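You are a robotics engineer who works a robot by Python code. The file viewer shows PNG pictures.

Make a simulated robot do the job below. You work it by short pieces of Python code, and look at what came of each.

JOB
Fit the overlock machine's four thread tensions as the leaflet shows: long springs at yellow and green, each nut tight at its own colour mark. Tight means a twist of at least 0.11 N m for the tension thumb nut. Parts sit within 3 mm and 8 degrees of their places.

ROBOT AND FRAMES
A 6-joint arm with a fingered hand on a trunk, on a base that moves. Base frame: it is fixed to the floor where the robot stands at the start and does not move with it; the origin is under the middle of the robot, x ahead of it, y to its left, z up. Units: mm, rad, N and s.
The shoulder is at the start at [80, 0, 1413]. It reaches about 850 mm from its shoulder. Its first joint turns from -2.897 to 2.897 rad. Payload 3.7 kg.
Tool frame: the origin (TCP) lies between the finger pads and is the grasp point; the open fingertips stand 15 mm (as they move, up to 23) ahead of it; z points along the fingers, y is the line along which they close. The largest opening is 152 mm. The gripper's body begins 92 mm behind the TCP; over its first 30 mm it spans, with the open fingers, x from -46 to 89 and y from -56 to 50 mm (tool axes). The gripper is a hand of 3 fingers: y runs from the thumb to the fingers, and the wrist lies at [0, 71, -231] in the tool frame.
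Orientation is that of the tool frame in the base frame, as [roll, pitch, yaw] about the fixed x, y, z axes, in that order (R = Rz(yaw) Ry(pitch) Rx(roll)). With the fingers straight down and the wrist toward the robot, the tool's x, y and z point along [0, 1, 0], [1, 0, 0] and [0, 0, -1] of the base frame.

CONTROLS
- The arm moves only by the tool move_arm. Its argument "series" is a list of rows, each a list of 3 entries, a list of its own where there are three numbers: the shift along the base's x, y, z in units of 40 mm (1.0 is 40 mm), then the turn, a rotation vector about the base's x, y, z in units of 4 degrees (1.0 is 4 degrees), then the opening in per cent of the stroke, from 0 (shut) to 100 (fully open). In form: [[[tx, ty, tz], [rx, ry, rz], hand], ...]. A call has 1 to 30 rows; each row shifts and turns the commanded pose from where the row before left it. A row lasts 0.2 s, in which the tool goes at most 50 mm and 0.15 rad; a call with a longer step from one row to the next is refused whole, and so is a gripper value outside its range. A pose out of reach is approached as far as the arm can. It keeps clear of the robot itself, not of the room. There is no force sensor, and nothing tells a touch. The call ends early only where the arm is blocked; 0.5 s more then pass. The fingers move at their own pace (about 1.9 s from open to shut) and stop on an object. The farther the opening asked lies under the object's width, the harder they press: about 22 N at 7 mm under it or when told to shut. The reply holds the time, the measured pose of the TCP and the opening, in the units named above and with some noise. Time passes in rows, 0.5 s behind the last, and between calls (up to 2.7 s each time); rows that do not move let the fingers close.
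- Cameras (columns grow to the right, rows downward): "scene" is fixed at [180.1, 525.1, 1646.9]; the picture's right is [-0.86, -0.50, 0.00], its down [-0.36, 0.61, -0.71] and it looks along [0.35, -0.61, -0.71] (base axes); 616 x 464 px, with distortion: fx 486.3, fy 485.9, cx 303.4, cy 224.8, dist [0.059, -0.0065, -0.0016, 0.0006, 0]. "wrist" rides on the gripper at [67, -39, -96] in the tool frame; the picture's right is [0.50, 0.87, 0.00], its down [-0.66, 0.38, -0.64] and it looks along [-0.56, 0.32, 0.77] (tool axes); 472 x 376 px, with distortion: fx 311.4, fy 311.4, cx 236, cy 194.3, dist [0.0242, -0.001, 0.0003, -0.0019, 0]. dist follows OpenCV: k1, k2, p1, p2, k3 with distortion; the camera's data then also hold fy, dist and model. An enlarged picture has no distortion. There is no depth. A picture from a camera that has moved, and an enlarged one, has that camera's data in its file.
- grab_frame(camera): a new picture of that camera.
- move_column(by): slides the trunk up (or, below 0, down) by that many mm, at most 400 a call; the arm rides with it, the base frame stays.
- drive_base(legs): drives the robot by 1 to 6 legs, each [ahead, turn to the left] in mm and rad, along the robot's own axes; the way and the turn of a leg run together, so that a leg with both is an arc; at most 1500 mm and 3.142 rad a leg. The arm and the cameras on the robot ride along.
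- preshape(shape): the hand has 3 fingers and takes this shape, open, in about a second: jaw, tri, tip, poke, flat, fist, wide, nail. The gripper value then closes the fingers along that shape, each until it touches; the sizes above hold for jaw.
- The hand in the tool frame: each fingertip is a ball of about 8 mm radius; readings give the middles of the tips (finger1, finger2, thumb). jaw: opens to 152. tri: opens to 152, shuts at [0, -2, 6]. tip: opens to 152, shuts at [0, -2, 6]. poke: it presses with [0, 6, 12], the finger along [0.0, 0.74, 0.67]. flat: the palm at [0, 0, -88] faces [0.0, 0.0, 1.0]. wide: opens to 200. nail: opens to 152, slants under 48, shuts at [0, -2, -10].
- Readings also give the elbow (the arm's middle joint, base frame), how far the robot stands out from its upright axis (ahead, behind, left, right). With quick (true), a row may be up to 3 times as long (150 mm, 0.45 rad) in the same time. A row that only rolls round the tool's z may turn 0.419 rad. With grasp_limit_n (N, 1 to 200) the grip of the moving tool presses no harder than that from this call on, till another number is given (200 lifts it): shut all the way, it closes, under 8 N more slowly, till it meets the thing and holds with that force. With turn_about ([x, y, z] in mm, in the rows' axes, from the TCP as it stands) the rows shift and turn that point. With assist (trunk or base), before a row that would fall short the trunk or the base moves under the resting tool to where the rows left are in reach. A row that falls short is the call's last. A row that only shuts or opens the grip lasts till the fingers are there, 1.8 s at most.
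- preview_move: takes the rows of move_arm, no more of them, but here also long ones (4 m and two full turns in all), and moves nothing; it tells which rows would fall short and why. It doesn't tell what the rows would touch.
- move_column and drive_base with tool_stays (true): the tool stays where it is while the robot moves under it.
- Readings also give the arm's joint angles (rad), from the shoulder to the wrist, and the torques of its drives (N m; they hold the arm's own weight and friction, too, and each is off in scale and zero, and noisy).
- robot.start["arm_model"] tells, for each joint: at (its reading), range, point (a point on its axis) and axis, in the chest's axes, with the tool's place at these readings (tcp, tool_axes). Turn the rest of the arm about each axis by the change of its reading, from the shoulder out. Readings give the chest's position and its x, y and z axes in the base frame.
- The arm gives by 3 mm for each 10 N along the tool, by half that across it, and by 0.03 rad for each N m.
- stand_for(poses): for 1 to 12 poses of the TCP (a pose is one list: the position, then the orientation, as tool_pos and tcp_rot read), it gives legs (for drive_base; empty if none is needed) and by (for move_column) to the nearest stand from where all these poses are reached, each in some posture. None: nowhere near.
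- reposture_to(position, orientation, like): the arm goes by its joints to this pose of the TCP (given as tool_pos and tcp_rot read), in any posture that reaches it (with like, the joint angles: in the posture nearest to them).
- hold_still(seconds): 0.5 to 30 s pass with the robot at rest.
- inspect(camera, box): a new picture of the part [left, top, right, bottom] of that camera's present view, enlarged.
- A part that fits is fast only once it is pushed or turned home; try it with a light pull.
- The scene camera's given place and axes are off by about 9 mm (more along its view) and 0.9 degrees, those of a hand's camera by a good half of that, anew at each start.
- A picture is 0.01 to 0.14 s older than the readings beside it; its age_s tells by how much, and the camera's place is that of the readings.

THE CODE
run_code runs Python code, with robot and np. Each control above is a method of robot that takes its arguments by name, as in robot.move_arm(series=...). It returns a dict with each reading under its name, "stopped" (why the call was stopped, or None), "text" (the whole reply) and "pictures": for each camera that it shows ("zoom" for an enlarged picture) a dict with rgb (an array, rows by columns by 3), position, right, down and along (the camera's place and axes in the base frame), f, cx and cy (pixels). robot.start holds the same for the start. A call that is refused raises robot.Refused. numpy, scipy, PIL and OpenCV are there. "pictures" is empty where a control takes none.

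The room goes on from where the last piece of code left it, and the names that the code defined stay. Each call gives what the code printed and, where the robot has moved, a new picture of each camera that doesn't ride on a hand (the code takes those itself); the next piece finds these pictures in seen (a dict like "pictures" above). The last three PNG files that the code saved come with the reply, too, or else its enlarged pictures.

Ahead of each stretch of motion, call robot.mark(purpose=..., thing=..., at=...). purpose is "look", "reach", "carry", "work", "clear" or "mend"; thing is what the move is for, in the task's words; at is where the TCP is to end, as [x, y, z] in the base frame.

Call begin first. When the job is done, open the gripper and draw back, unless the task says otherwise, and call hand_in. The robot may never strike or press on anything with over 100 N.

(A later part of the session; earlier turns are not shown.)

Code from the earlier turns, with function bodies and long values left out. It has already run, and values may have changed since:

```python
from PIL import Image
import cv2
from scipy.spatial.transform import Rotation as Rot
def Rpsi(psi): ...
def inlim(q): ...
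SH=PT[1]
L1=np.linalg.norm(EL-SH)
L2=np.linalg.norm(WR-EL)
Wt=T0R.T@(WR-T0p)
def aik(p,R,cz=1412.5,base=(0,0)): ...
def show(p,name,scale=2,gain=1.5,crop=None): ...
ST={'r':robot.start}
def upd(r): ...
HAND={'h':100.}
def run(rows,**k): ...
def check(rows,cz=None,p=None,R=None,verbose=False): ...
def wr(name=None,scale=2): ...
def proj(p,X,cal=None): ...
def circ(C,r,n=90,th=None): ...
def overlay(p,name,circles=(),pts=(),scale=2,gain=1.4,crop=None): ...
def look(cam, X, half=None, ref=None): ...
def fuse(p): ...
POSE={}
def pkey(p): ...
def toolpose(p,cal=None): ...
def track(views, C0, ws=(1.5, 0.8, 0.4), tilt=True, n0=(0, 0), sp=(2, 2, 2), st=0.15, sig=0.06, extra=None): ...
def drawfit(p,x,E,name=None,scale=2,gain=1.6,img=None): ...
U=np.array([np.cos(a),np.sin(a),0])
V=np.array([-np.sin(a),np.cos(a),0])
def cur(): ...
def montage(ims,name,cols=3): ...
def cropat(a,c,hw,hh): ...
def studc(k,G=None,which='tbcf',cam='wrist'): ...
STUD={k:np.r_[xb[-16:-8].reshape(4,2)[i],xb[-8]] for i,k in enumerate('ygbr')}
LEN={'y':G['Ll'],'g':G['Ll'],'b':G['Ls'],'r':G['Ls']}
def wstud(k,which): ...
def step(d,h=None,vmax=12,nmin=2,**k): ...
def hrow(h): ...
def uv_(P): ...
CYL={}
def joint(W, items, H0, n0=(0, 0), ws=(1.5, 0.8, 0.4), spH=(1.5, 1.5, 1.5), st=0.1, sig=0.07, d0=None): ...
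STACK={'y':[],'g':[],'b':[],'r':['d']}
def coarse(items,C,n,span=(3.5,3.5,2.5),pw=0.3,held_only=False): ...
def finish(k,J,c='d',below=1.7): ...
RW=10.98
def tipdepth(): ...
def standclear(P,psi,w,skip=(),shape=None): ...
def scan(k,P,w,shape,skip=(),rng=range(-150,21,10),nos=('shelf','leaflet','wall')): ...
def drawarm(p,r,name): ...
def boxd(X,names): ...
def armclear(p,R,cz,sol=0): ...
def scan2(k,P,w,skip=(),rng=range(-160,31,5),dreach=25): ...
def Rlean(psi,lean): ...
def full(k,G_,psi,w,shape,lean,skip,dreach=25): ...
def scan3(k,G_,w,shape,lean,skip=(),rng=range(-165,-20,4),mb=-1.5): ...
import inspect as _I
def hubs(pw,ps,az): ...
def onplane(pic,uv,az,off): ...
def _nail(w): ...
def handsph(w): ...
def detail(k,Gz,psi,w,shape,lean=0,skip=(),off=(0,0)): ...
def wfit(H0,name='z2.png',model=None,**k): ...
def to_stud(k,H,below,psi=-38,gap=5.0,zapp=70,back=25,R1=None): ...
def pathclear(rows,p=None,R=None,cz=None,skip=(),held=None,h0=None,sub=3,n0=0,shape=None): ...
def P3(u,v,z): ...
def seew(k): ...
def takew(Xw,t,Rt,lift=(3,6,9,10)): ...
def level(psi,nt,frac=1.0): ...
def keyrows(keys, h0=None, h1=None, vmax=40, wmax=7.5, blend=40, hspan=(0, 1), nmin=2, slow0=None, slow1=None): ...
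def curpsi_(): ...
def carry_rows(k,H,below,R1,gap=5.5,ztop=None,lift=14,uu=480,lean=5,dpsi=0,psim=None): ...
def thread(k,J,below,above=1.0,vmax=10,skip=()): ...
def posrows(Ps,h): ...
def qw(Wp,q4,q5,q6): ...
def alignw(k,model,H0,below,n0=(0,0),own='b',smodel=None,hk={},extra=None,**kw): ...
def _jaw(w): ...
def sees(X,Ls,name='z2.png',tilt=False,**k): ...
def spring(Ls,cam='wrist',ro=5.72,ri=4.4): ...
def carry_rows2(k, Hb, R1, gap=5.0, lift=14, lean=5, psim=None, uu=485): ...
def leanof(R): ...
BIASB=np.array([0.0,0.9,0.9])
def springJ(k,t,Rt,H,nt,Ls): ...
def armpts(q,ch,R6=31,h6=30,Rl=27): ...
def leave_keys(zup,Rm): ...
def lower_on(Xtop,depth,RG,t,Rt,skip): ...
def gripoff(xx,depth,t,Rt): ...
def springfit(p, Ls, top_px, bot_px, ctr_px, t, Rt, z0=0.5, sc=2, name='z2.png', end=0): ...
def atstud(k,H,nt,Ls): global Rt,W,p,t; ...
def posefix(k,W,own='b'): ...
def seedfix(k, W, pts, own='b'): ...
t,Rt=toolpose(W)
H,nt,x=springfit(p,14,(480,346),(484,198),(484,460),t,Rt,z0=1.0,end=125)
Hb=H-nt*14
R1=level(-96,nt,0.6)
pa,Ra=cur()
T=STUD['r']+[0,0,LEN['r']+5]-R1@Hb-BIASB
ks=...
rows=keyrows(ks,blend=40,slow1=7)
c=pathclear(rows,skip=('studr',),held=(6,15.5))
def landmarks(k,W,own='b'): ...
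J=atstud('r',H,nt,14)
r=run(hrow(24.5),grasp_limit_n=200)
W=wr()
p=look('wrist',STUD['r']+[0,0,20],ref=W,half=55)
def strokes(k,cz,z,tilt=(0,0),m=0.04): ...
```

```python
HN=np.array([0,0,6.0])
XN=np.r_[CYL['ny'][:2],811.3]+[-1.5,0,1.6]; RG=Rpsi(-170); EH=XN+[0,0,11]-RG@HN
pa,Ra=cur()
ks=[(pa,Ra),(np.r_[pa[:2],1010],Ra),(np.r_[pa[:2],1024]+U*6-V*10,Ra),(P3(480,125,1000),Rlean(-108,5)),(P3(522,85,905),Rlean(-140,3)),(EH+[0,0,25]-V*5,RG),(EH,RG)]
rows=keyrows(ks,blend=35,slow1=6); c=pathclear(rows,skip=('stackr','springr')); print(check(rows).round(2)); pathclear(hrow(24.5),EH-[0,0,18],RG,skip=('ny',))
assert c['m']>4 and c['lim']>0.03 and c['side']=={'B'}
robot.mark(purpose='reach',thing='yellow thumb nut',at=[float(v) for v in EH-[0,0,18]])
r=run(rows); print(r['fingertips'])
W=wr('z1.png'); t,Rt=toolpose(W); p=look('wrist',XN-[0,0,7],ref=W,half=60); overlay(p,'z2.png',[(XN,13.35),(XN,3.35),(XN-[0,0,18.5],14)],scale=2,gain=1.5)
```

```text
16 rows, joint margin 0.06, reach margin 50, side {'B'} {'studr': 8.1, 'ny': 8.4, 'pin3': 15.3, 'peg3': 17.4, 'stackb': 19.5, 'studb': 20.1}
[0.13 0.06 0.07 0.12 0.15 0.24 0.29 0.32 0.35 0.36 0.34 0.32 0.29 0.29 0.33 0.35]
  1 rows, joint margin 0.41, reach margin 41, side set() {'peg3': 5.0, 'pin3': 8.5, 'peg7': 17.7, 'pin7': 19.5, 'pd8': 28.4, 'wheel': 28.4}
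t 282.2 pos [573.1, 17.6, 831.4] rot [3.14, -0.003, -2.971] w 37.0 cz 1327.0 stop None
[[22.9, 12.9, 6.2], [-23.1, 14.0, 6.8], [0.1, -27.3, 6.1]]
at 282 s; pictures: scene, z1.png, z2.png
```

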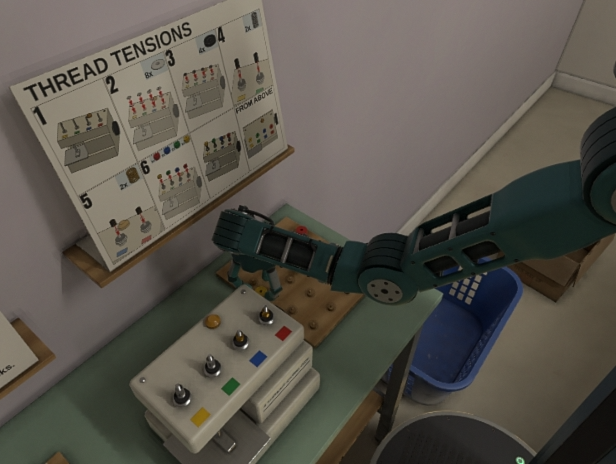

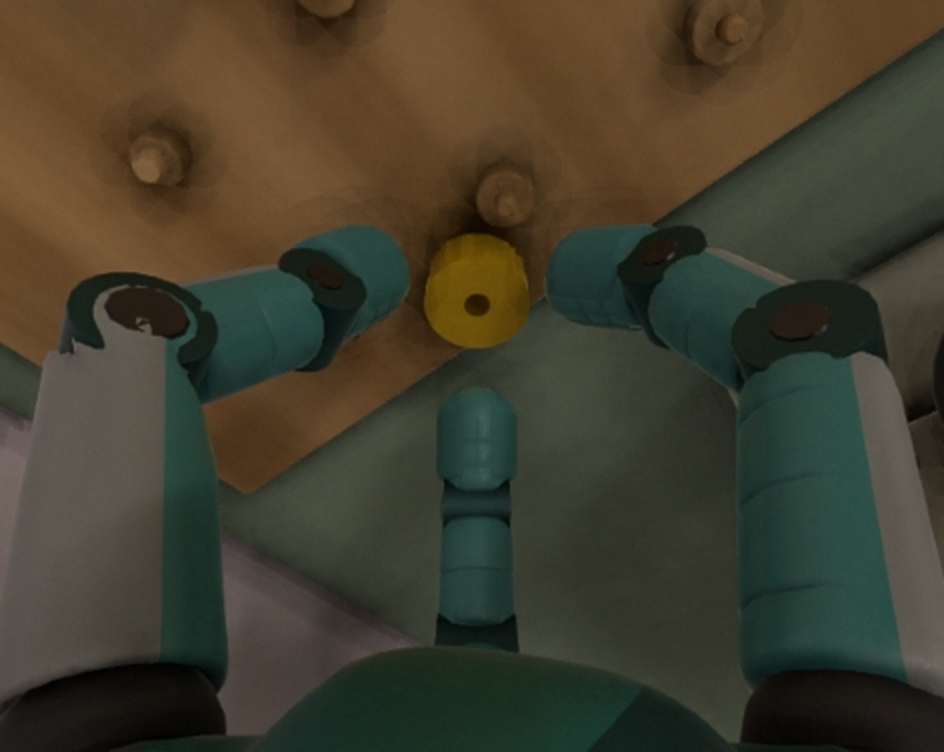

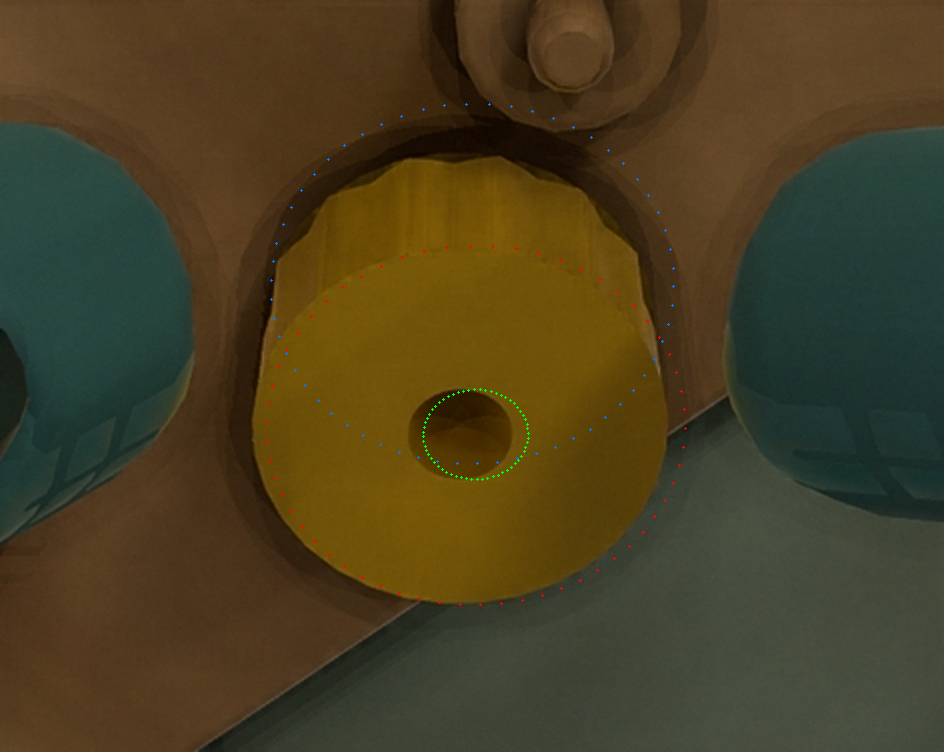

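```python
RN=13.25; RH_=3.35
def nutm(cam='wrist',held=False):
    w=cam=='wrist'
    return [dict(id='h',dz=0,r=RH_,mode='rgb',step=6 if w else 12,wmax=0.9,gmin=1.2),
            dict(id='h',dz=0,r=RN,mode='rgb',arcs=[(85,276)],nf=held,step=3 if w else 5,gmin=1.5),
            dict(id='h',dz=0,r=RN,mode='rgb',arcs=[(-75,76)],nf=False,step=3 if w else 5,gmin=1.0,wmax=0.5,sig=0.12)]
for RN in (13.0,13.15,13.3,13.45):
    xx,E,info,sd=track([(p,nutm())],XN+Rt@[-0.5,-0.9,0],ws=(1.5,0.8,0.4),tilt=False,sp=(2,2,3)); print(RN,xx[:3]-XN,info,Rt.T@(xx[:3]-t))
RN=13.15
xx,E,info,sd=track([(p,nutm())],XN+Rt@[-0.5,-0.9,0],ws=(1.5,0.8,0.4),tilt=False,sp=(2,2,3))
a=drawfit(p,xx,E,None,scale=2)
for dz in (12,13,14):
    for q_ in proj(p,circ(xx[:3]-[0,0,dz],RN,120)): cv2.circle(a,tuple(int(round(v)) for v in (q_+.5)*2-.5),1,(255,255,255) if dz==13 else (0,200,255),-1)
Image.fromarray(a).save('z2.png')
ps=look('scene',np.r_[CYL['ng'][:2],800]); show(ps,'z1.png',2,1.5)
```

```text
13.0 [-0.38 -1.69  2.18] [(60, 58), (64, 64), (44, 32)] [ 0.81 -0.47 15.78]
13.15 [ 0.32 -1.08  0.7 ] [(60, 60), (64, 64), (43, 32)] [ 0.01  0.02 17.27]
13.3 [ 0.98 -0.49 -0.72] [(60, 60), (64, 64), (45, 32)] [-0.74  0.48 18.68]
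13.45 [ 1.65  0.09 -2.16] [(60, 60), (64, 64), (45, 30)] [-1.51  0.93 20.12]
at 282 s; pictures: z2.png, z1.png
```

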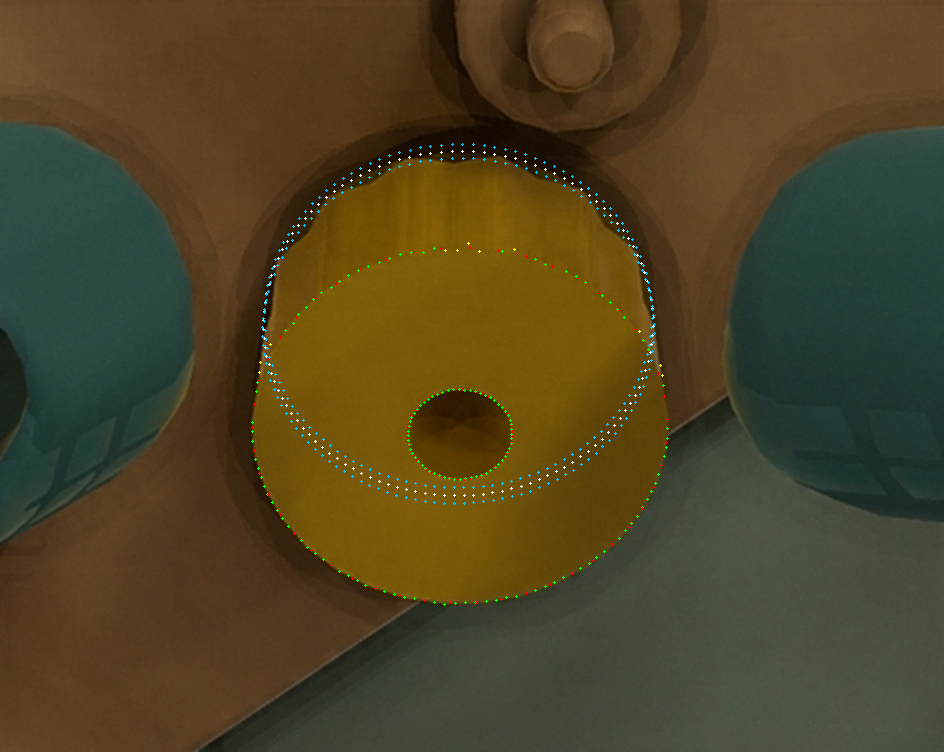

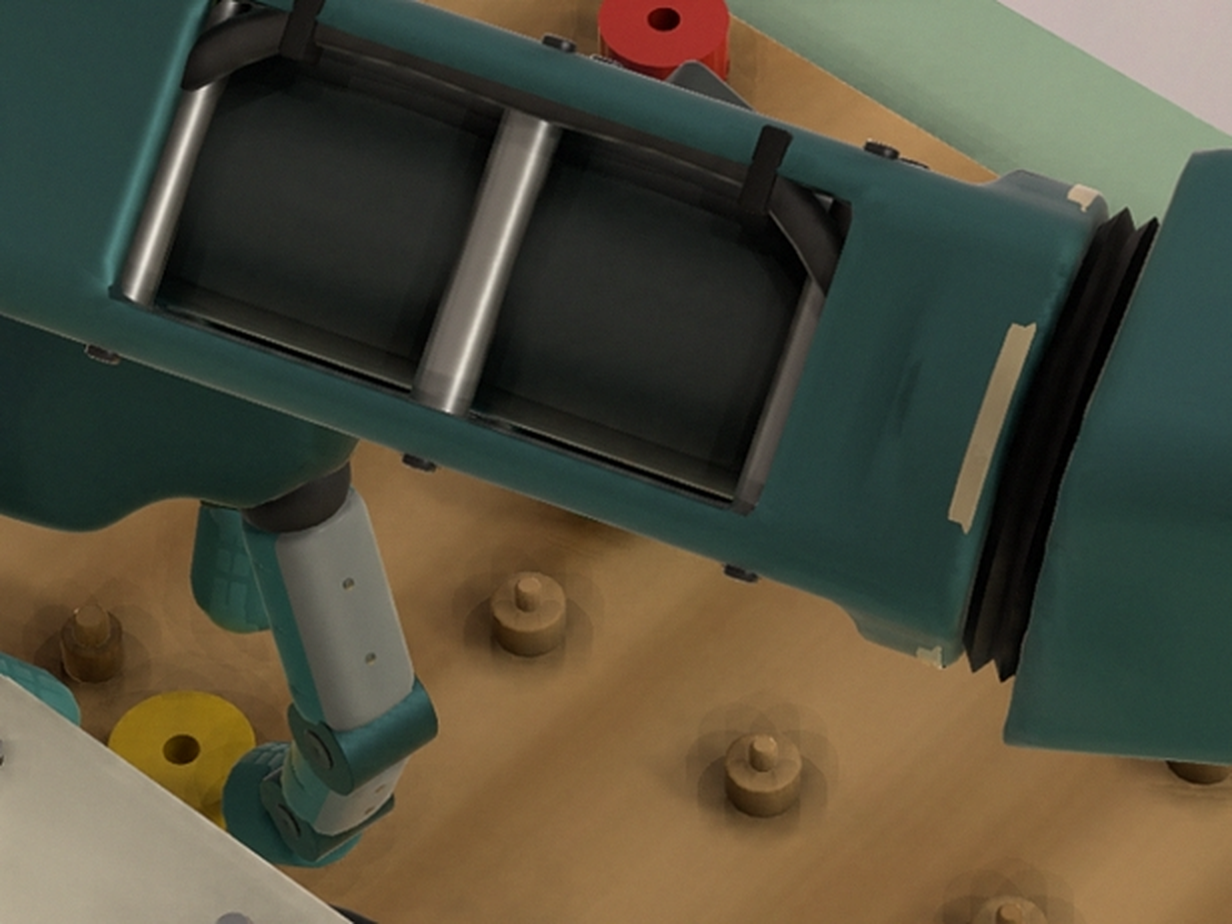

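```python
RN=13.2; HEAD=12.3; HNUT=18.7
def seen_(X,name='z2.png',held=False,tilt=False,half=60,**k):
    W=wr(); t,Rt=toolpose(W); p=look('wrist',X-[0,0,5],ref=W,half=half)
    k.setdefault('sp',(2,2,1.5))
    xx,E,info,sd=track([(p,nutm(held=held))],X,ws=(1.8,0.8,0.4),tilt=tilt,**k); print('nut',xx[:3],np.degrees(xx[3:]),info,'tool',Rt.T@(xx[:3]-t),'TCP',t)
    drawfit(p,xx,E,name,scale=1.6); return W,t,Rt,xx,p
W,t,Rt,xx,p=seen_(xx[:3])
d=xx[:3]-(t+Rt@[0,-0.3,0])
r=run(step(d,vmax=8,nmin=3)+hrow(HAND['h'])+hrow(0)*4,grasp_limit_n=7); print(r['fingertips'])
W,t,Rt,x2,p=seen_(xx[:3],held=True,tilt=True,st=0.05)
```

```text
nut [573.86  17.02 813.09] [-0.  0.] [(60, 60), (64, 63), (44, 35)] tool [-0.25  0.18 17.77] TCP [573.7   16.79 830.86]
t 285.0 pos [572.4, 17.5, 812.3] rot [3.14, -0.003, -2.971] w 20.1 cz 1327.0 stop None
[[15.5, 9.2, 6.0], [-17.8, 9.9, 5.3], [-0.7, -17.0, 6.5]]
nut [573.12  16.79 813.66] [-0.46 -2.39] [(20, 6), (22, 10), (38, 20)] tool [-0.71 -0.68 -1.42] TCP [572.3   17.34 812.24]
at 285 s; pictures: scene, z2.png
```

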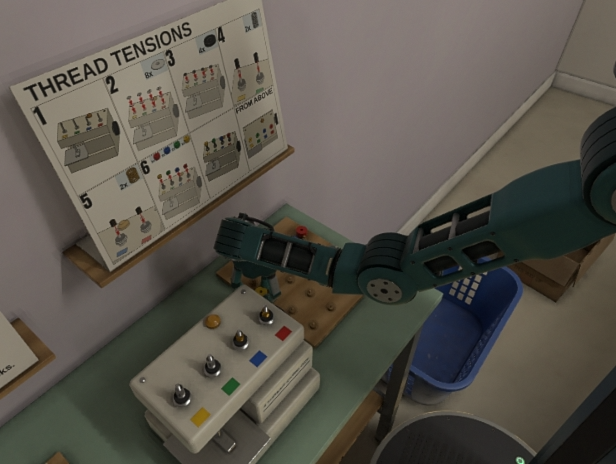

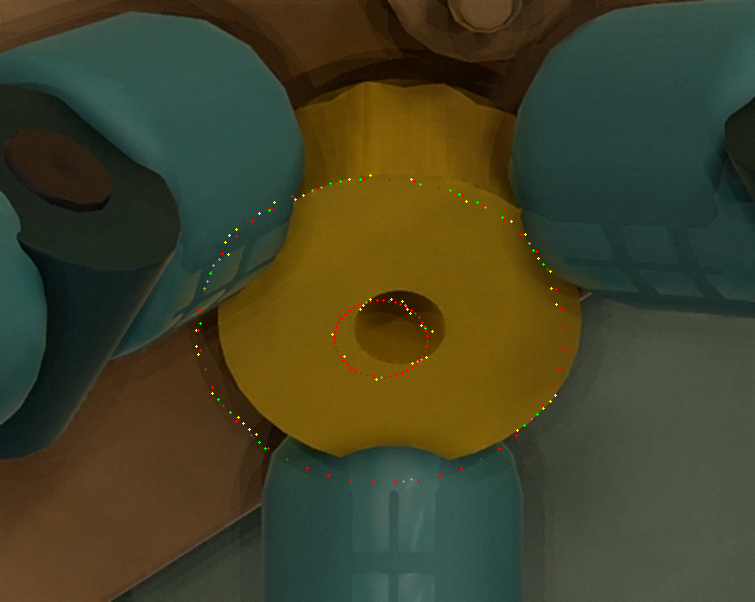

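```python
robot.mark(purpose='carry',thing='yellow thumb nut',at=[float(v) for v in np.r_[STUD['y'][:2],1018]])
r=run([[[0,0,z/40],[0,0,0],0] for z in (3,8,12,8)]); print(r['fingertips'])
def heldnut(H0,name='z2.png',**k):
    W=wr(); t,Rt=toolpose(W); p=look('wrist',t+Rt@H0-[0,0,4],ref=W,half=60); best=None; M=nutm(held=True); M[1]['arcs']=[(85,150),(210,276)]
    d0=coarse([(p,M,None)],t+Rt@H0,[0,0,1.],span=(2.5,2.5,0.5),held_only=True)
    for d in (d0,-d0,0*d0):
        xx,E,info,sd=track([(p,M)],t+Rt@H0+d,ws=(1.2,0.7,0.4),sp=(1.5,1.5,1.5),st=0.05,**k); sc=sum(i[1] for i in info)
        if best is None or sc>best[0]: best=(sc,xx,E,info)
    _,xx,E,info=best; drawfit(p,xx,E,name,scale=1.6); n=np.r_[xx[3:],1]; n/=np.linalg.norm(n); H=Rt.T@(xx[:3]-t)
    print('nut in tool',H,'tilt',np.degrees(xx[3:]),'axis in tool',np.degrees((Rt.T@n)[:2]),info); return H,Rt.T@n,xx,p
H,nt,xx,p=heldnut(np.array([0,0,0.]))
```

```text
t 286.2 pos [572.6, 18.2, 845.1] rot [3.139, -0.004, -2.968] w 20.1 cz 1327.0 stop None
[[15.5, 9.2, 6.0], [-17.8, 9.9, 5.3], [-0.7, -17.0, 6.5]]
nut in tool [-0.41  0.71  0.56] tilt [ 1.01 -0.03] axis in tool [-0.8  -0.07] [(60, 60), (40, 40), (35, 25)]
at 286 s; pictures: scene, z2.png
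```

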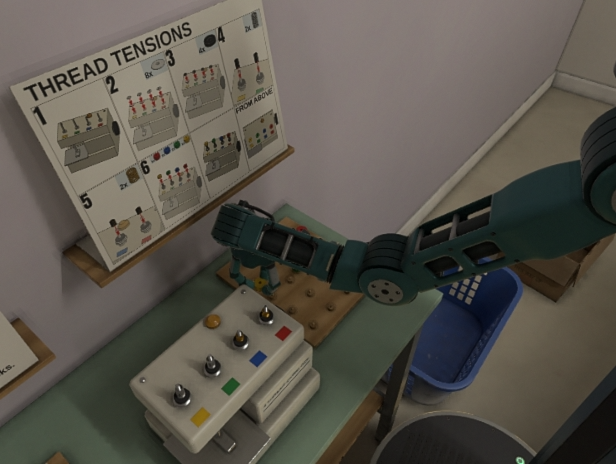

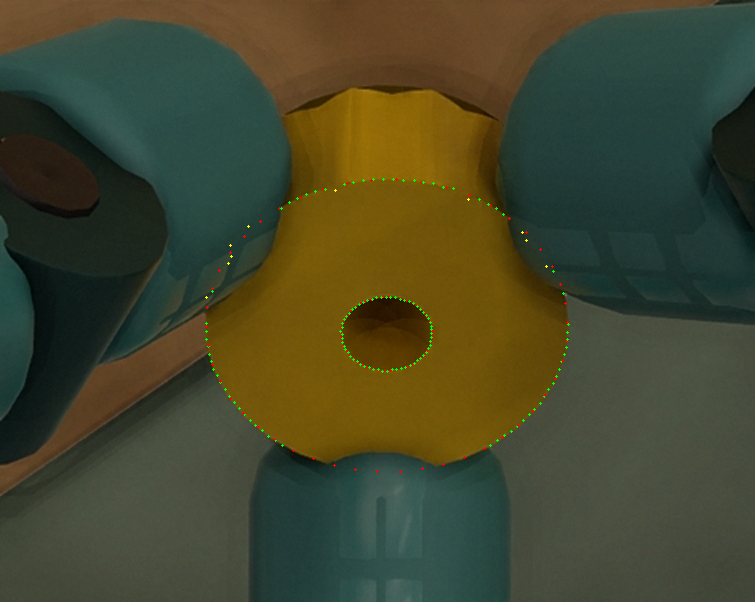

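```python
CYL.pop('ny')
print([(c_,strokes('y',c_,1008)) for c_ in (1440,1450,1460)])
pa,Ra=cur(); cz=ST['r']['chest position'][2]; dcz=1450-cz
for f_ in (0.3,0.6,1): c=pathclear(hrow(0),pa+[0,0,dcz*f_],Ra,cz=cz+dcz*f_,held=(13,19.5)); assert c['m']>8
upd(robot.move_column(by=dcz))
def nut_rows(k,H,nt,psi,gap=5):
    pa,Ra=cur(); R1=level(psi,nt); Hb=H-nt*HNUT; T=STUD[k]+[0,0,LEN[k]+gap]-R1@Hb-BIASB; u0,v0,_=uv_(pa); ut,vt,zt=uv_(T)
    ks=[(pa,Ra),(P3(500,max(135,v0+15),max(1015,pa[2]+10)),Rlean(-135,3) if v0>60 else Rlean(-128,3))]
    if vt>260: ks+=[(P3(490,vt-60,zt+8),None)]
    ks+=[(T+[0,0,10],R1),(T,R1)]
    return keyrows(ks,blend=40,slow1=7),T
rows,T=nut_rows('y',H,nt,-64); c=pathclear(rows,skip=('study',),held=(13,19.5)); print(check(rows).round(2)); assert c['m']>8 and c['lim']>0.03 and c['side']=={'B'}
r=run(rows); print(r['fingertips'],r['joint angles'],r["joints allow a turn about the tool's z of"]); assert 18<r['gripper_width']<24
W=wr('z1.png'); t,Rt=toolpose(W); ps=look('scene',t+Rt@[0,0,15]); overlay(ps,'z0.png',[(t+Rt@H,RN),(t+Rt@H,RH_),(STUD['y']+[0,0,LEN['y']],2)],scale=2,gain=1.4)
```

```text
[(1440, (-62, -166, 104)), (1450, (-62, -163, 101)), (1460, (-62, -159, 97))]
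  1 rows, joint margin 0.31, reach margin 57, side set() {'shelf': 33.6, 'wheel': 35.3, 'arm-shelf': 45.2, 'leaflet': 48.1, 'body': 53.1, 'head': 53.8}
  1 rows, joint margin 0.31, reach margin 57, side set() {'shelf': 28.1, 'leaflet': 37.5, 'wheel': 47.4, 'arm-leaflet': 54.2, 'head': 54.6, 'arm-shelf': 55.8}
  1 rows, joint margin 0.31, reach margin 57, side set() {'shelf': 29.2, 'leaflet': 37.0, 'arm-leaflet': 54.2, 'head': 63.3, 'wheel': 77.2, 'body': 78.4}
t 288.2 pos [572.6, 19.6, 966.2] rot [3.14, -0.006, -2.97] w 20.1 cz 1449.5 stop None
  16 rows, joint margin 0.08, reach margin 62, side {'B'} {'springy': 14.3, 'studg': 26.6, 'shelf': 33.2, 'springg': 33.2, 'stacky': 35.4, 'leaflet': 41.0}
[0.31 0.33 0.35 0.37 0.39 0.4  0.43 0.47 0.48 0.41 0.34 0.27 0.19 0.12 0.08 0.08]
t 291.9 pos [500.9, 324.4, 1024.3] rot [-3.139, 0.02, -1.117] w 21.3 cz 1449.5 stop None
[[16.0, 9.8, 5.6], [-17.8, 9.9, 5.3], [-0.7, -17.0, 6.5]] [-0.679, 0.55, 0.0, 1.456, -0.134, -1.318, -2.922] [1.92, 0.0]
at 292 s; pictures: scene, z1.png, z0.png
```

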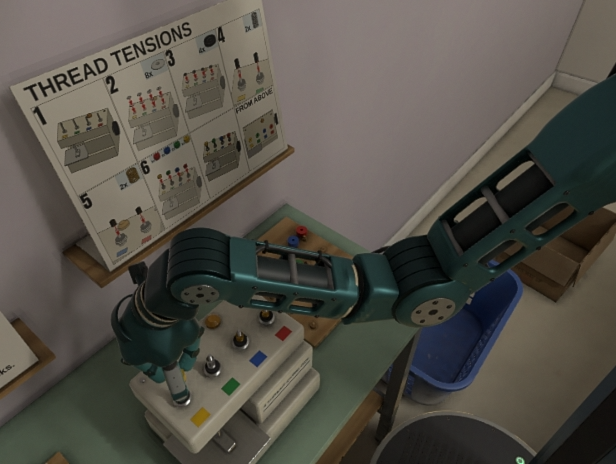

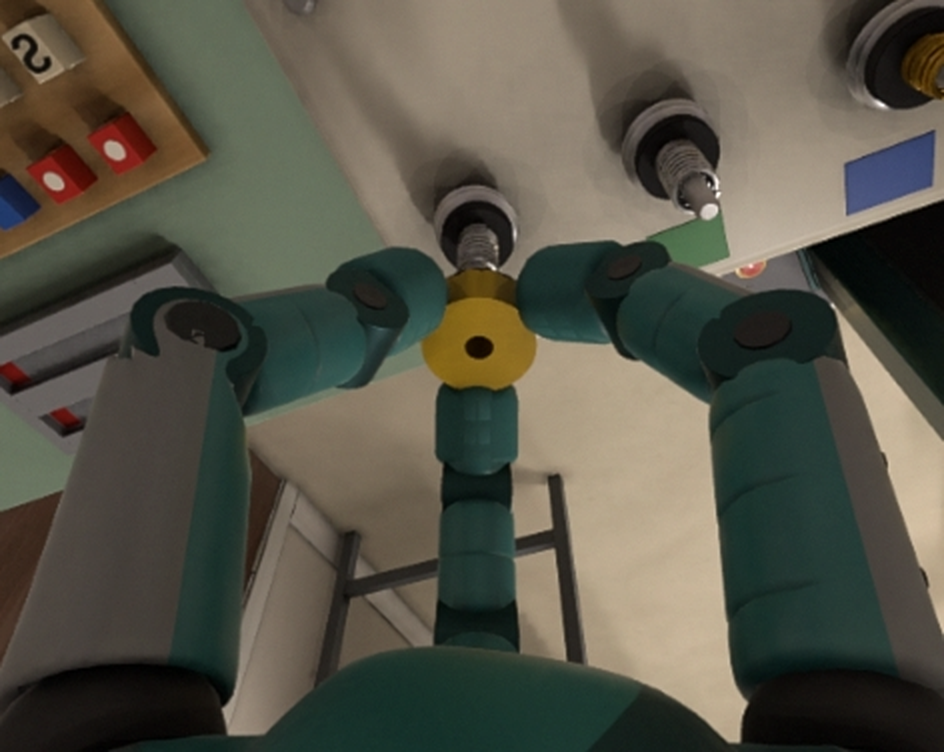

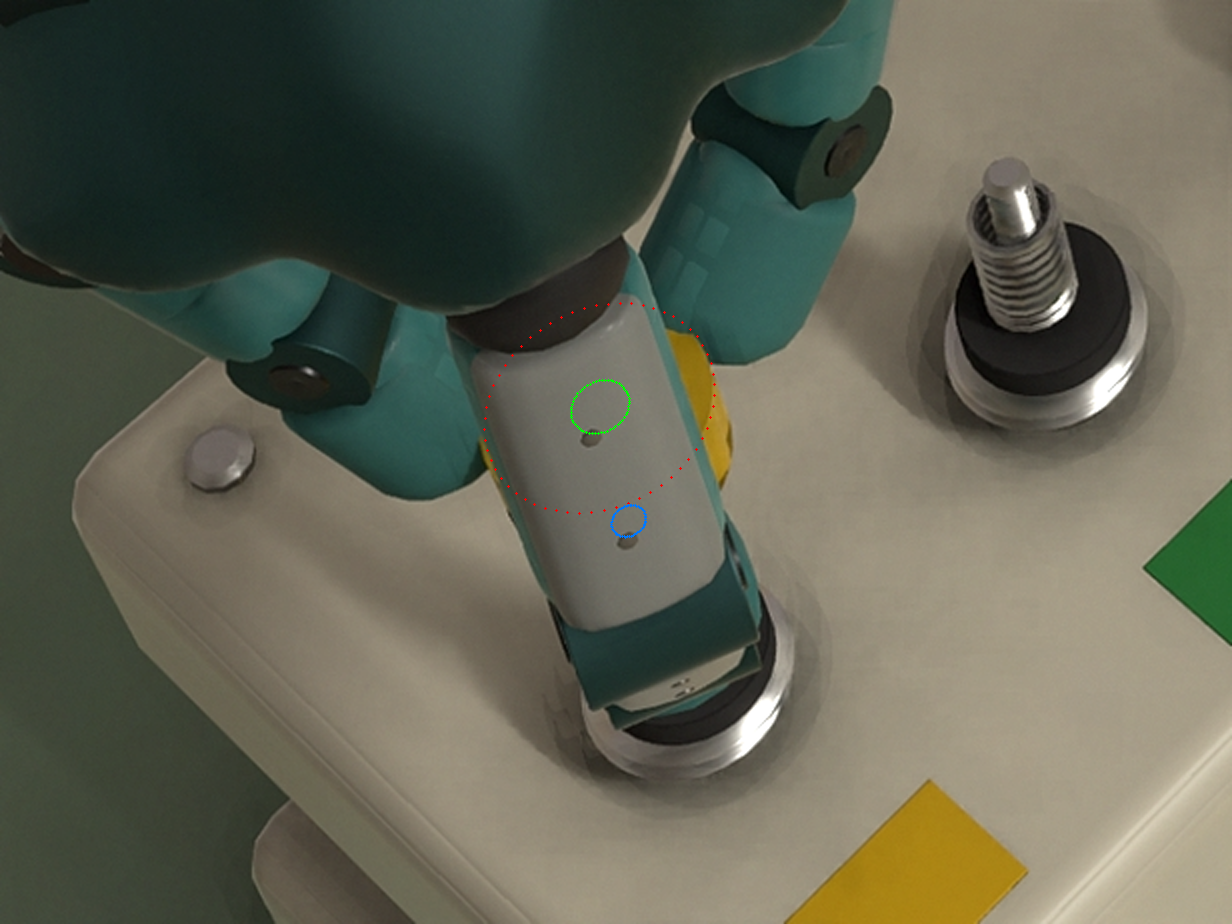

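```python
def wtop(cam='wrist',arcs=None):
    w=cam=='wrist'
    return [dict(id='w',dz=-0.3,r=RW,mode='log',sign=1,arcs=arcs or [(95,266)],nf=True,step=4 if w else 5),
            dict(id='w',dz=-4.7,r=RW,mode='log',sign=1,arcs=[(-70,71)],nf=True,step=4 if w else 5)]
WP={}; ims=[]
for k in 'gbr':
    X=STUD[k]+[0,0,12]; q_=look('scene',X+[0,0,10],half=26)
    xx,E,info,sd=track([(q_,wtop('scene',[(80,140),(220,281)]))],X,ws=(1.2,0.6,0.4),tilt=False,sp=(1,1,0.15)); WP[k]=xx[:3]
    x2,E2,info2,sd2=track([(q_,studc(k,which='t',cam='scene'))],STUD[k],ws=(0.7,0.4),tilt=False,sp=(1,1,0.05))
    print(k,'washer',xx[:3]-X,info,'tip',x2[:3]-STUD[k],info2); ims.append(drawfit(q_,xx,E,None,scale=0.75))
montage(ims,'z0.png',3)
q_=look('wrist',STUD['y']+[0,0,18],ref=W,half=45); overlay(q_,'z1.png',[(STUD['y']+[0,0,12],RW),(STUD['y']+[0,0,33],5.7)],scale=1.6)
```

```text
g washer [-0.35 -0.11  0.  ] [(25, 25), (29, 29)] tip [-0.02  0.02 -0.  ] [(25, 19)]
b washer [0.13 0.57 0.  ] [(25, 25), (29, 29)] tip [ 0.02 -0.03  0.  ] [(30, 25)]
r washer [-0.05 -0.1   0.  ] [(23, 23), (29, 29)] tip [ 0.51 -0.33  0.  ] [(19, 10)]
at 292 s; pictures: z0.png, z1.png
```

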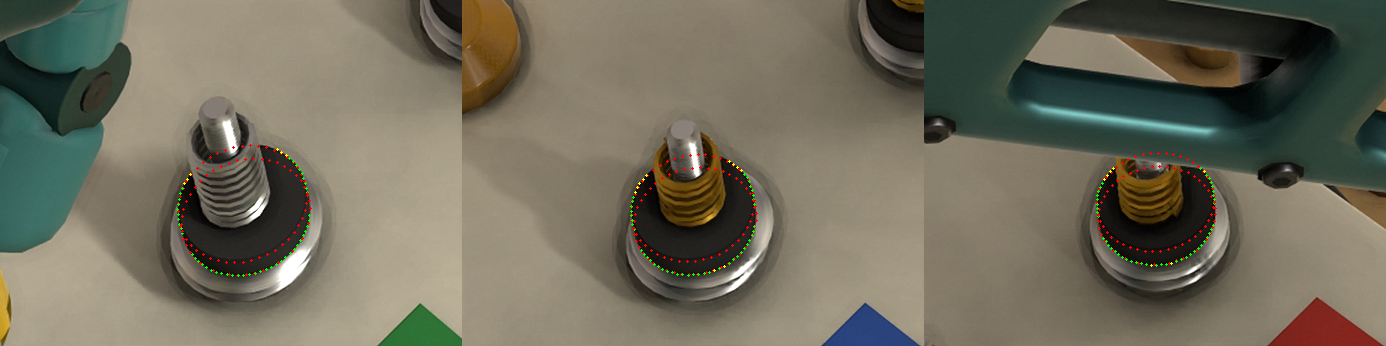

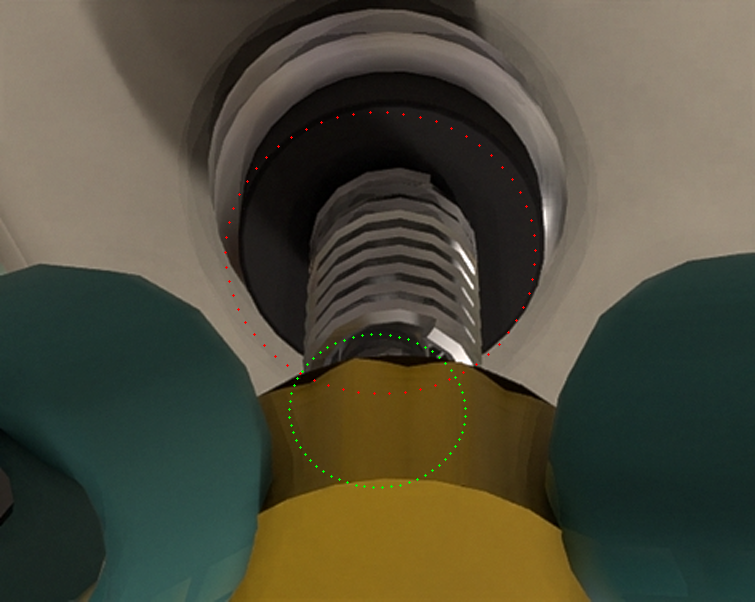

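```python
def landmarksN(k,W):
    items=[]
    for n in 'rbgy':
        if n in WP:
            u,v=proj(W,WP[n])[0]
            if 15<u<450 and 15<v<361:
                p=look('wrist',WP[n],ref=W,half=42); items.append((p,wtop('wrist',[(80,135),(225,281)]),WP[n]))
        if n!=k and 'n' not in STACK[n]:
            X=STUD[n]+[0,0,LEN[n]-4]; u,v=proj(W,X)[0]
            if 15<u<457 and 15<v<361:
                p=look('wrist',X,ref=W,half=40); css=wstud(n,'t')
                for c in css: c['nf']=True; c['arcs']=[(0,360)]
                items.append((p,css,STUD[n]))
    return items
def alignN(k,H,nt,scene=None):
    W=wr(); base=fuse(W); POSE[pkey(W)]=base; t,Rt=base
    M=nutm(held=True); M[1]['arcs']=[(85,150),(210,276)]; M[2]['arcs']=[(-30,31)]
    HP=look('wrist',t+Rt@H-[0,0,4],ref=W,half=60); n=Rt@nt
    xh,E,info,sd=track([(HP,M)],t+Rt@H,n0=n[:2]/n[2],ws=(1.2,0.7,0.4),sp=(1,1,1),st=0.04)
    items=[(HP,M,None)]+landmarksN(k,W)
    d0=coarse(items,xh[:3],[xh[3],xh[4],1],pw=0.2)
    if scene: items.insert(1,(look('scene',xh[:3]-[0,0,8]),scene,None))
    J=joint(W,items,Rt.T@(xh[:3]-t),xh[3:],d0=d0,ws=(0.8,0.5,0.35),st=0.04)
    montage(J['ims'],'z0.png',3); J['n']=J['n']/np.linalg.norm(J['n']); J['off']=STUD[k]+[0,0,LEN[k]]-(J['C']-J['n']*HNUT); J['W']=W
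    print(' held',J['H'],'tilt',np.degrees(J['n'][:2]),'coarse',d0,'pose fix',J['d'],'\n ',J['info'],'\n  to tip',J['off']); return J
J=alignN('y',H,nt)
q_=look('wrist',STUD['y']+[0,0,14],ref=J['W'],half=45)
xx,E,info,sd=track([(q_,wtop('wrist',[(80,135),(225,281)]))],STUD['y']+[0,0,12],ws=(1.2,0.6,0.4),tilt=False,sp=(1,1,0.1)); print('own washer',xx[:3]-STUD['y'],info); WP['y']=xx[:3]
ps=look('scene',J['C']-[0,0,8]); a=overlay(ps,None,[(J['C'],RN),(J['C']-J['n']*HEAD,RN)],scale=3,gain=1.4); Image.fromarray(cropat(a,proj(ps,J['C']-[0,0,5])[0]*3,330,300)).save('z2.png')
```

```text
held [-0.32  0.6   0.12] tilt [ 0.92 -0.1 ] coarse [-0.84  0.28  0.86] pose fix [-0.39  0.33  1.58  0.28  0.36 -0.17] 
  [('wh', 60, 60), ('wh', 41, 41), ('wh', 21, 21), ('ww', 28, 28), ('ww', 36, 36), ('wt', 45, 45)] 
  to tip [-0.73  2.35 -5.62]
own washer [-0.76 -0.33 12.  ] [(28, 27), (36, 36)]
at 292 s; pictures: z0.png, z2.png
```

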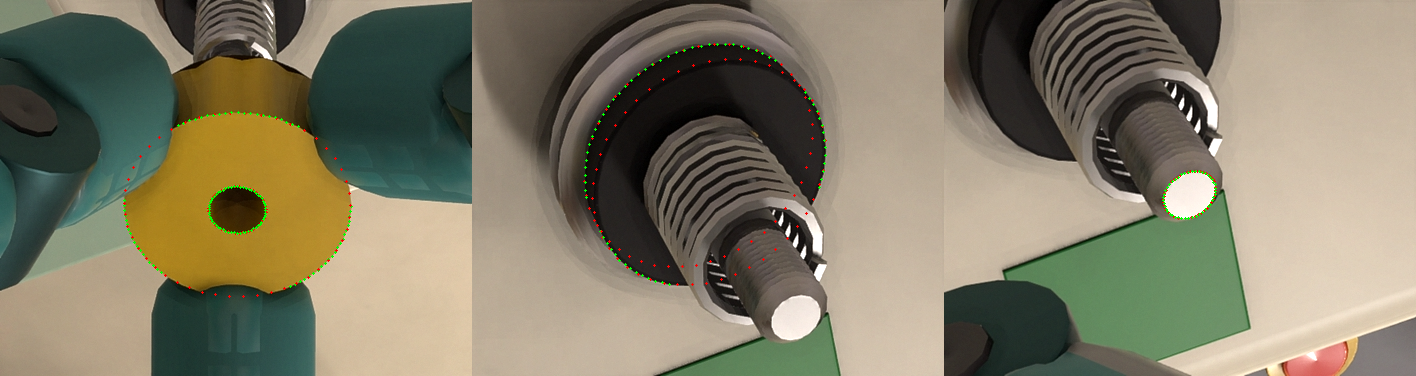

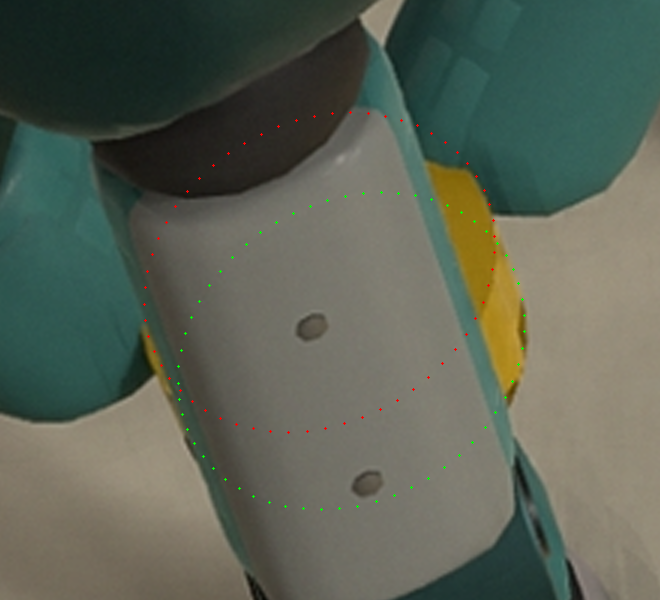

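```python
WP['y']=STUD['y']+[-0.52,-0.23,12]
o=J['off']+[-0.25,-0.1,0]
rows=step([o[0],o[1],o[2]+2.0],nmin=2)+hrow(0)+[[[0,0,-z/40],[0,0,0],0] for z in (2,2,1.5)]
r=run(rows); print(r['fingertips'],r['joint torques'])
J=alignN('y',J['H'],nt)
```

```text
t 293.6 pos [498.4, 326.7, 1016.8] rot [-3.139, 0.022, -1.118] w 21.0 cz 1449.5 stop None
[[16.5, 8.9, 6.0], [-17.3, 9.8, 5.7], [-0.7, -17.0, 6.5]] [0.28, 13.83, 1.6, 5.96, 0.0, 0.4, 0.11]
 held [-0.24  0.63  0.31] tilt [ 0.03 -0.53] coarse [0.28 0.42 0.44] pose fix [ 0.25  0.34  0.36  3.77  2.51 -0.52] 
  [('wh', 60, 60), ('wh', 41, 41), ('wh', 21, 21), ('ww', 28, 28), ('ww', 36, 36), ('wt', 45, 45), ('ww', 28, 28), ('ww', 36, 36)] 
  to tip [0.14 0.29 3.24]
at 294 s; pictures: scene, z0.png
```

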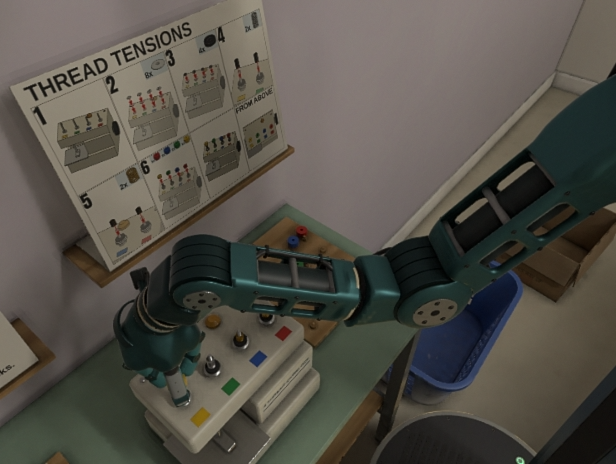

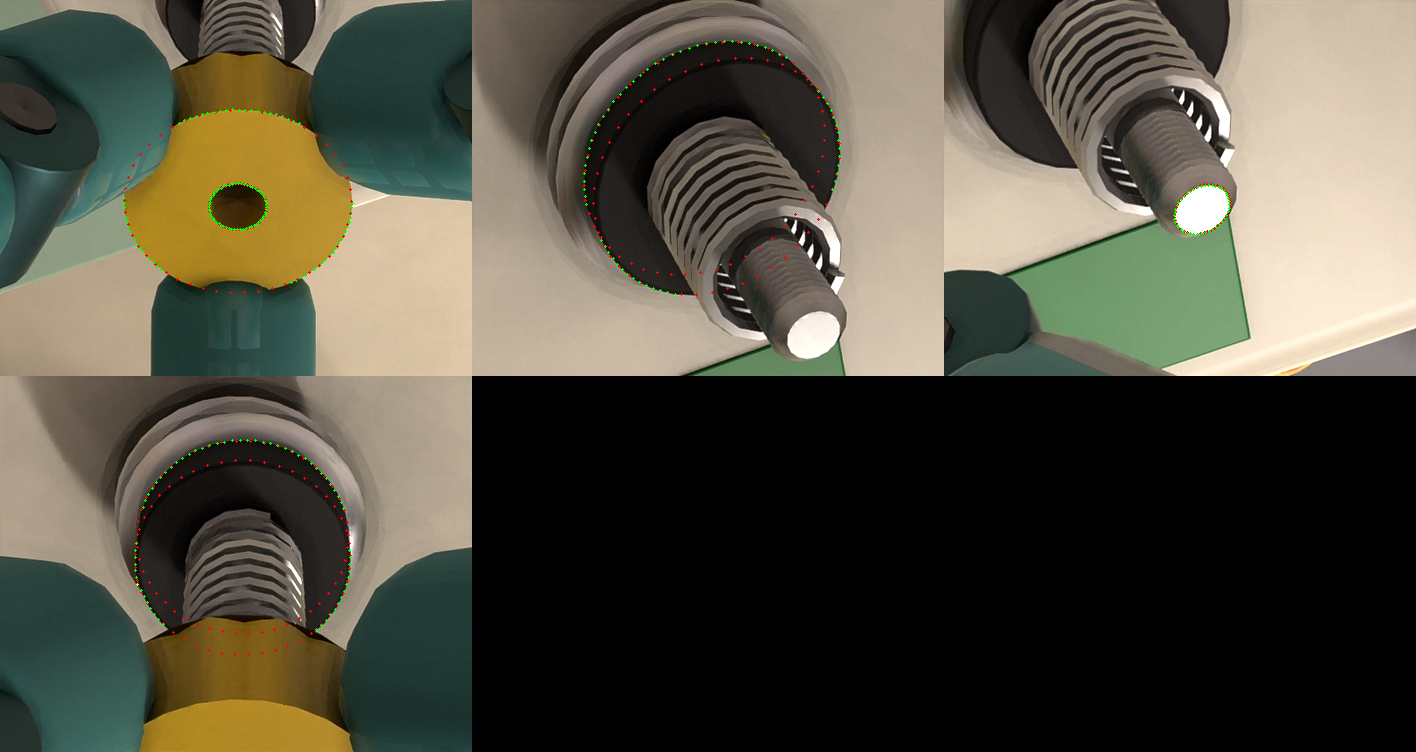

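```python
r=run([[[0.14/40,0.2/40,-1.5/40],[0,0,0],0],[[0,0,-1.5/40],[0,0,0],0]]); print(r['fingertips'],r['joint torques'])
J=alignN('y',J['H'],nt)
```

```text
t 294.6 pos [500.3, 326.5, 1014.8] rot [-3.137, 0.022, -1.118] w 20.9 cz 1450.3 stop None
[[16.5, 8.9, 6.0], [-17.3, 9.8, 5.7], [-0.7, -17.0, 6.5]] [-0.72, 13.66, 1.29, 4.83, 0.4, 0.35, 0.23]
 held [0.01 0.58 0.01] tilt [ 0.32 -0.2 ] coarse [ 0.7   0.56 -0.4 ] pose fix [ 0.71  0.39 -0.47  3.61  3.1  -0.36] 
  [('wh', 60, 60), ('wh', 41, 41), ('wh', 21, 21), ('ww', 28, 28), ('ww', 36, 36), ('wt', 45, 45), ('ww', 28, 27), ('ww', 36, 36)] 
  to tip [-0.43  0.44  5.55]
at 295 s; pictures: scene, z0.png
```

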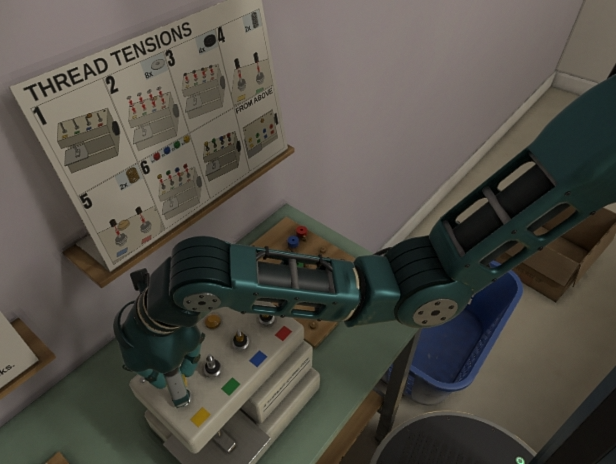

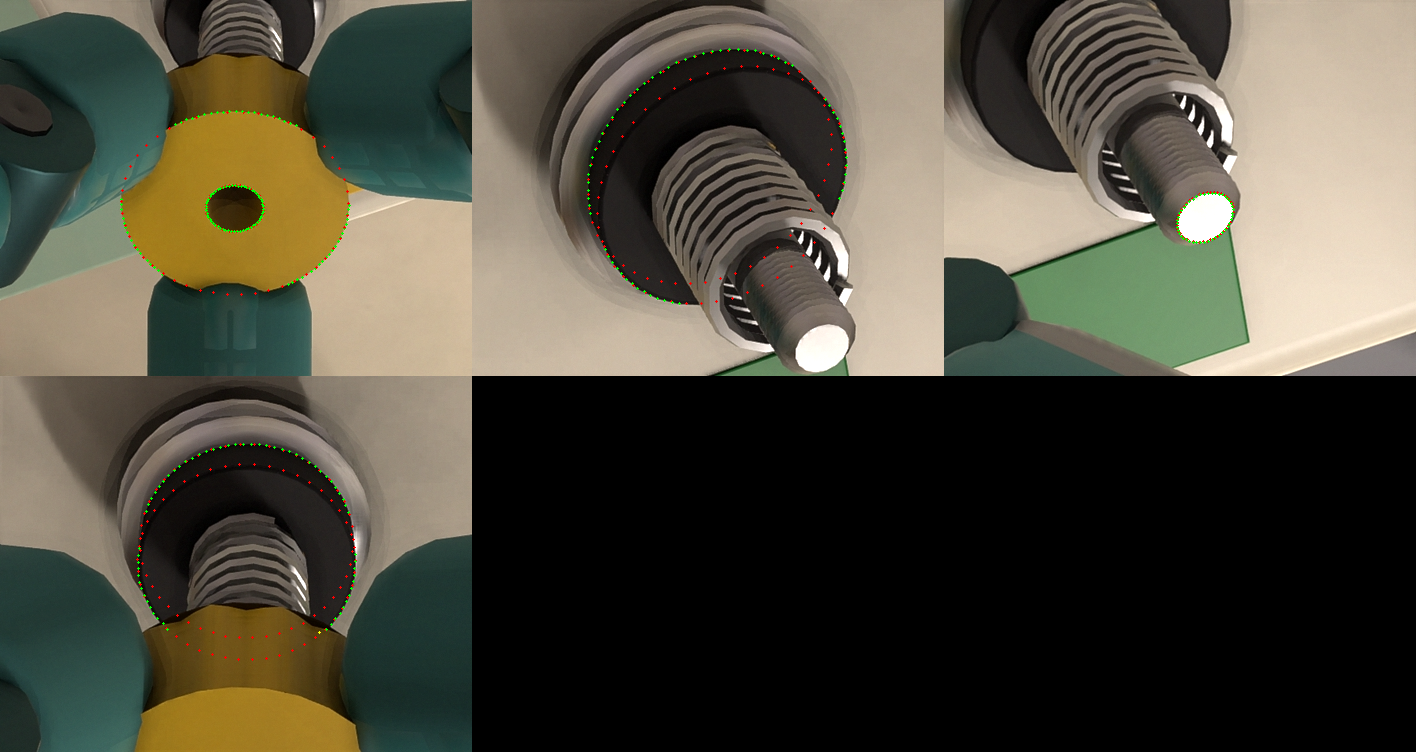

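```python
r=run([[[-0.3/40,0.2/40,-1.5/40],[0,0,0],0]]); print(r['fingertips'],r['joint torques'])
J=alignN('y',J['H'],nt)
```

```text
t 295.2 pos [500.1, 326.5, 1014.6] rot [-3.137, 0.02, -1.12] w 20.5 cz 1450.3 stop None
[[16.5, 8.9, 6.0], [-17.3, 9.8, 5.7], [-0.7, -17.0, 6.5]] [-0.87, 12.3, 1.53, 4.68, 0.59, 0.14, 0.26]
 held [ 0.08  0.3  -0.04] tilt [ 0.28 -0.17] coarse [ 0.84  0.56 -0.12] pose fix [ 0.68  0.31 -0.25  5.4   2.54  0.47] 
  [('wh', 60, 60), ('wh', 41, 41), ('wh', 21, 21), ('ww', 28, 28), ('ww', 36, 36), ('wt', 45, 45), ('ww', 27, 26), ('ww', 36, 36)] 
  to tip [-0.49  0.48  5.47]
at 295 s; pictures: scene, z0.png
```

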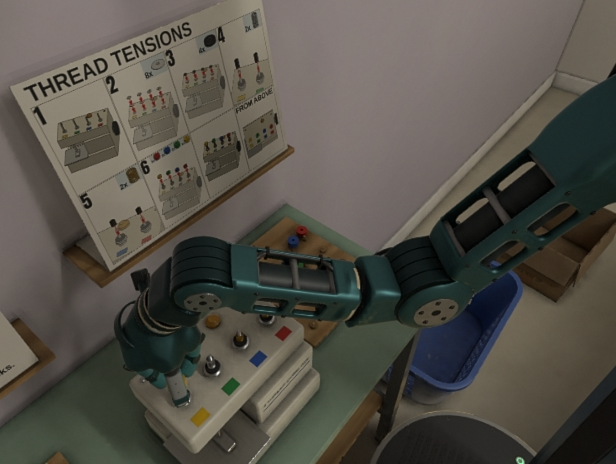

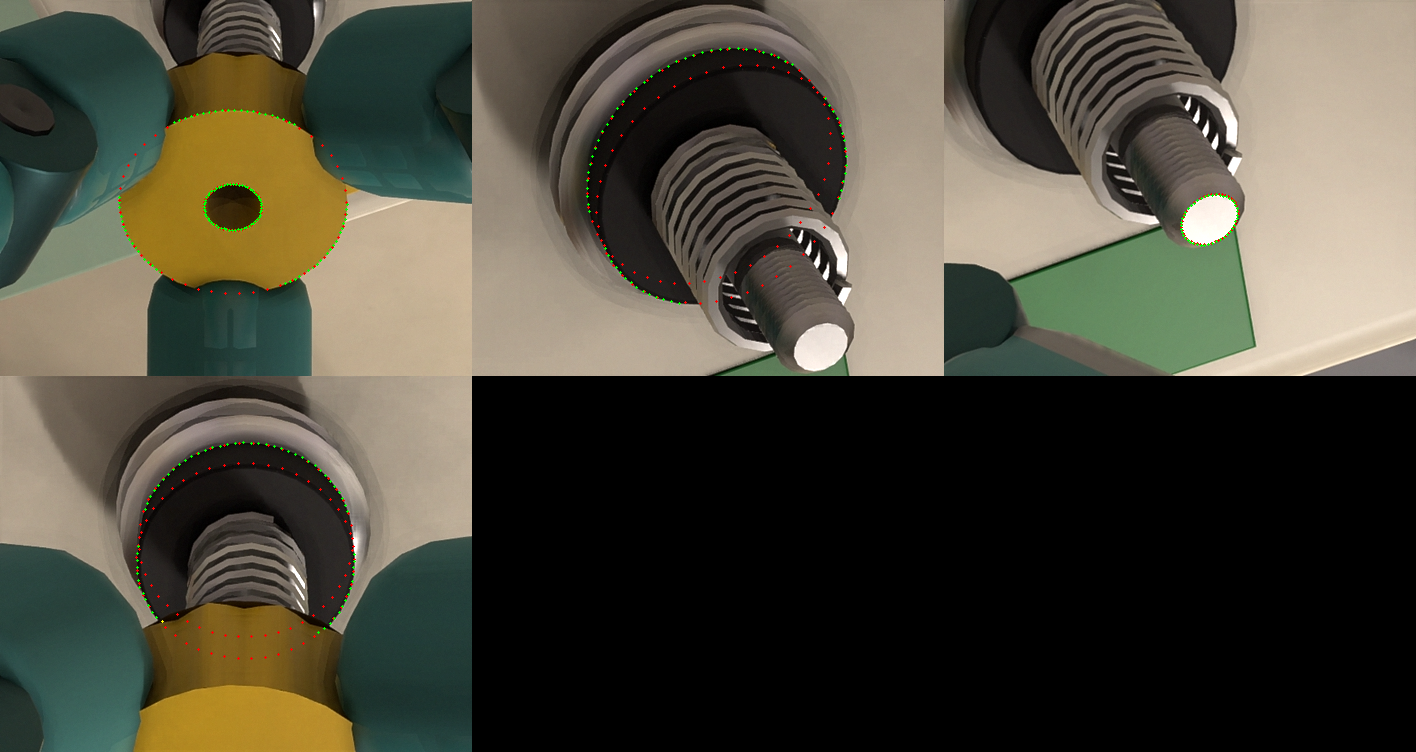

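```python
robot.mark(purpose='work',thing='yellow thumb nut',at=[float(v) for v in cur()[0]])
def turnrows(deg,dz=0,h=0,wmax=8.4,d=(0,0)):
    n=int(np.ceil(abs(deg)/wmax)); return [[[d[0]/n/40,d[1]/n/40,dz/n/40],[0,0,deg/n/4],h] for i in range(n)]
rows=turnrows(-96); c=pathclear(rows,skip=('study','springy','stacky'),held=(12,-20)); assert c['lim']>0.03 and c['reach']>8 and c['m']>3
r=run(rows); print(r['fingertips'],r['joint torques'])
J=alignN('y',J['H'],nt); show(J['W'],'z1.png',2,1.2)
```

```text
12 rows, joint margin 0.13, reach margin 18, side {'B'} {'studg': 21.2, 'springg': 26.6, 'stackg': 37.3, 'head': 47.3, 'studb': 75.3, 'springb': 77.3}
t 298.1 pos [497.7, 326.5, 1013.4] rot [-3.14, 0.021, -2.789] w 21.0 cz 1450.3 stop None
[[16.5, 8.9, 6.0], [-17.3, 9.8, 5.7], [-0.7, -17.0, 6.5]] [0.28, 16.83, 1.75, 4.51, -0.15, 0.37, 0.29]
 held [ 0.36  0.07 -0.56] tilt [ 0.14 -0.43] coarse [ 1.12 -0.42  1.  ] pose fix [ 1.29 -0.42  0.52  0.88  2.53  1.04] 
  [('wh', 60, 60), ('wh', 37, 36), ('wh', 21, 20), ('ww', 26, 26), ('ww', 15, 14), ('wt', 43, 41), ('ww', 28, 27), ('ww', 36, 36)] 
  to tip [0.41 0.53 5.68]
at 298 s; pictures: scene, z0.png, z1.png
```

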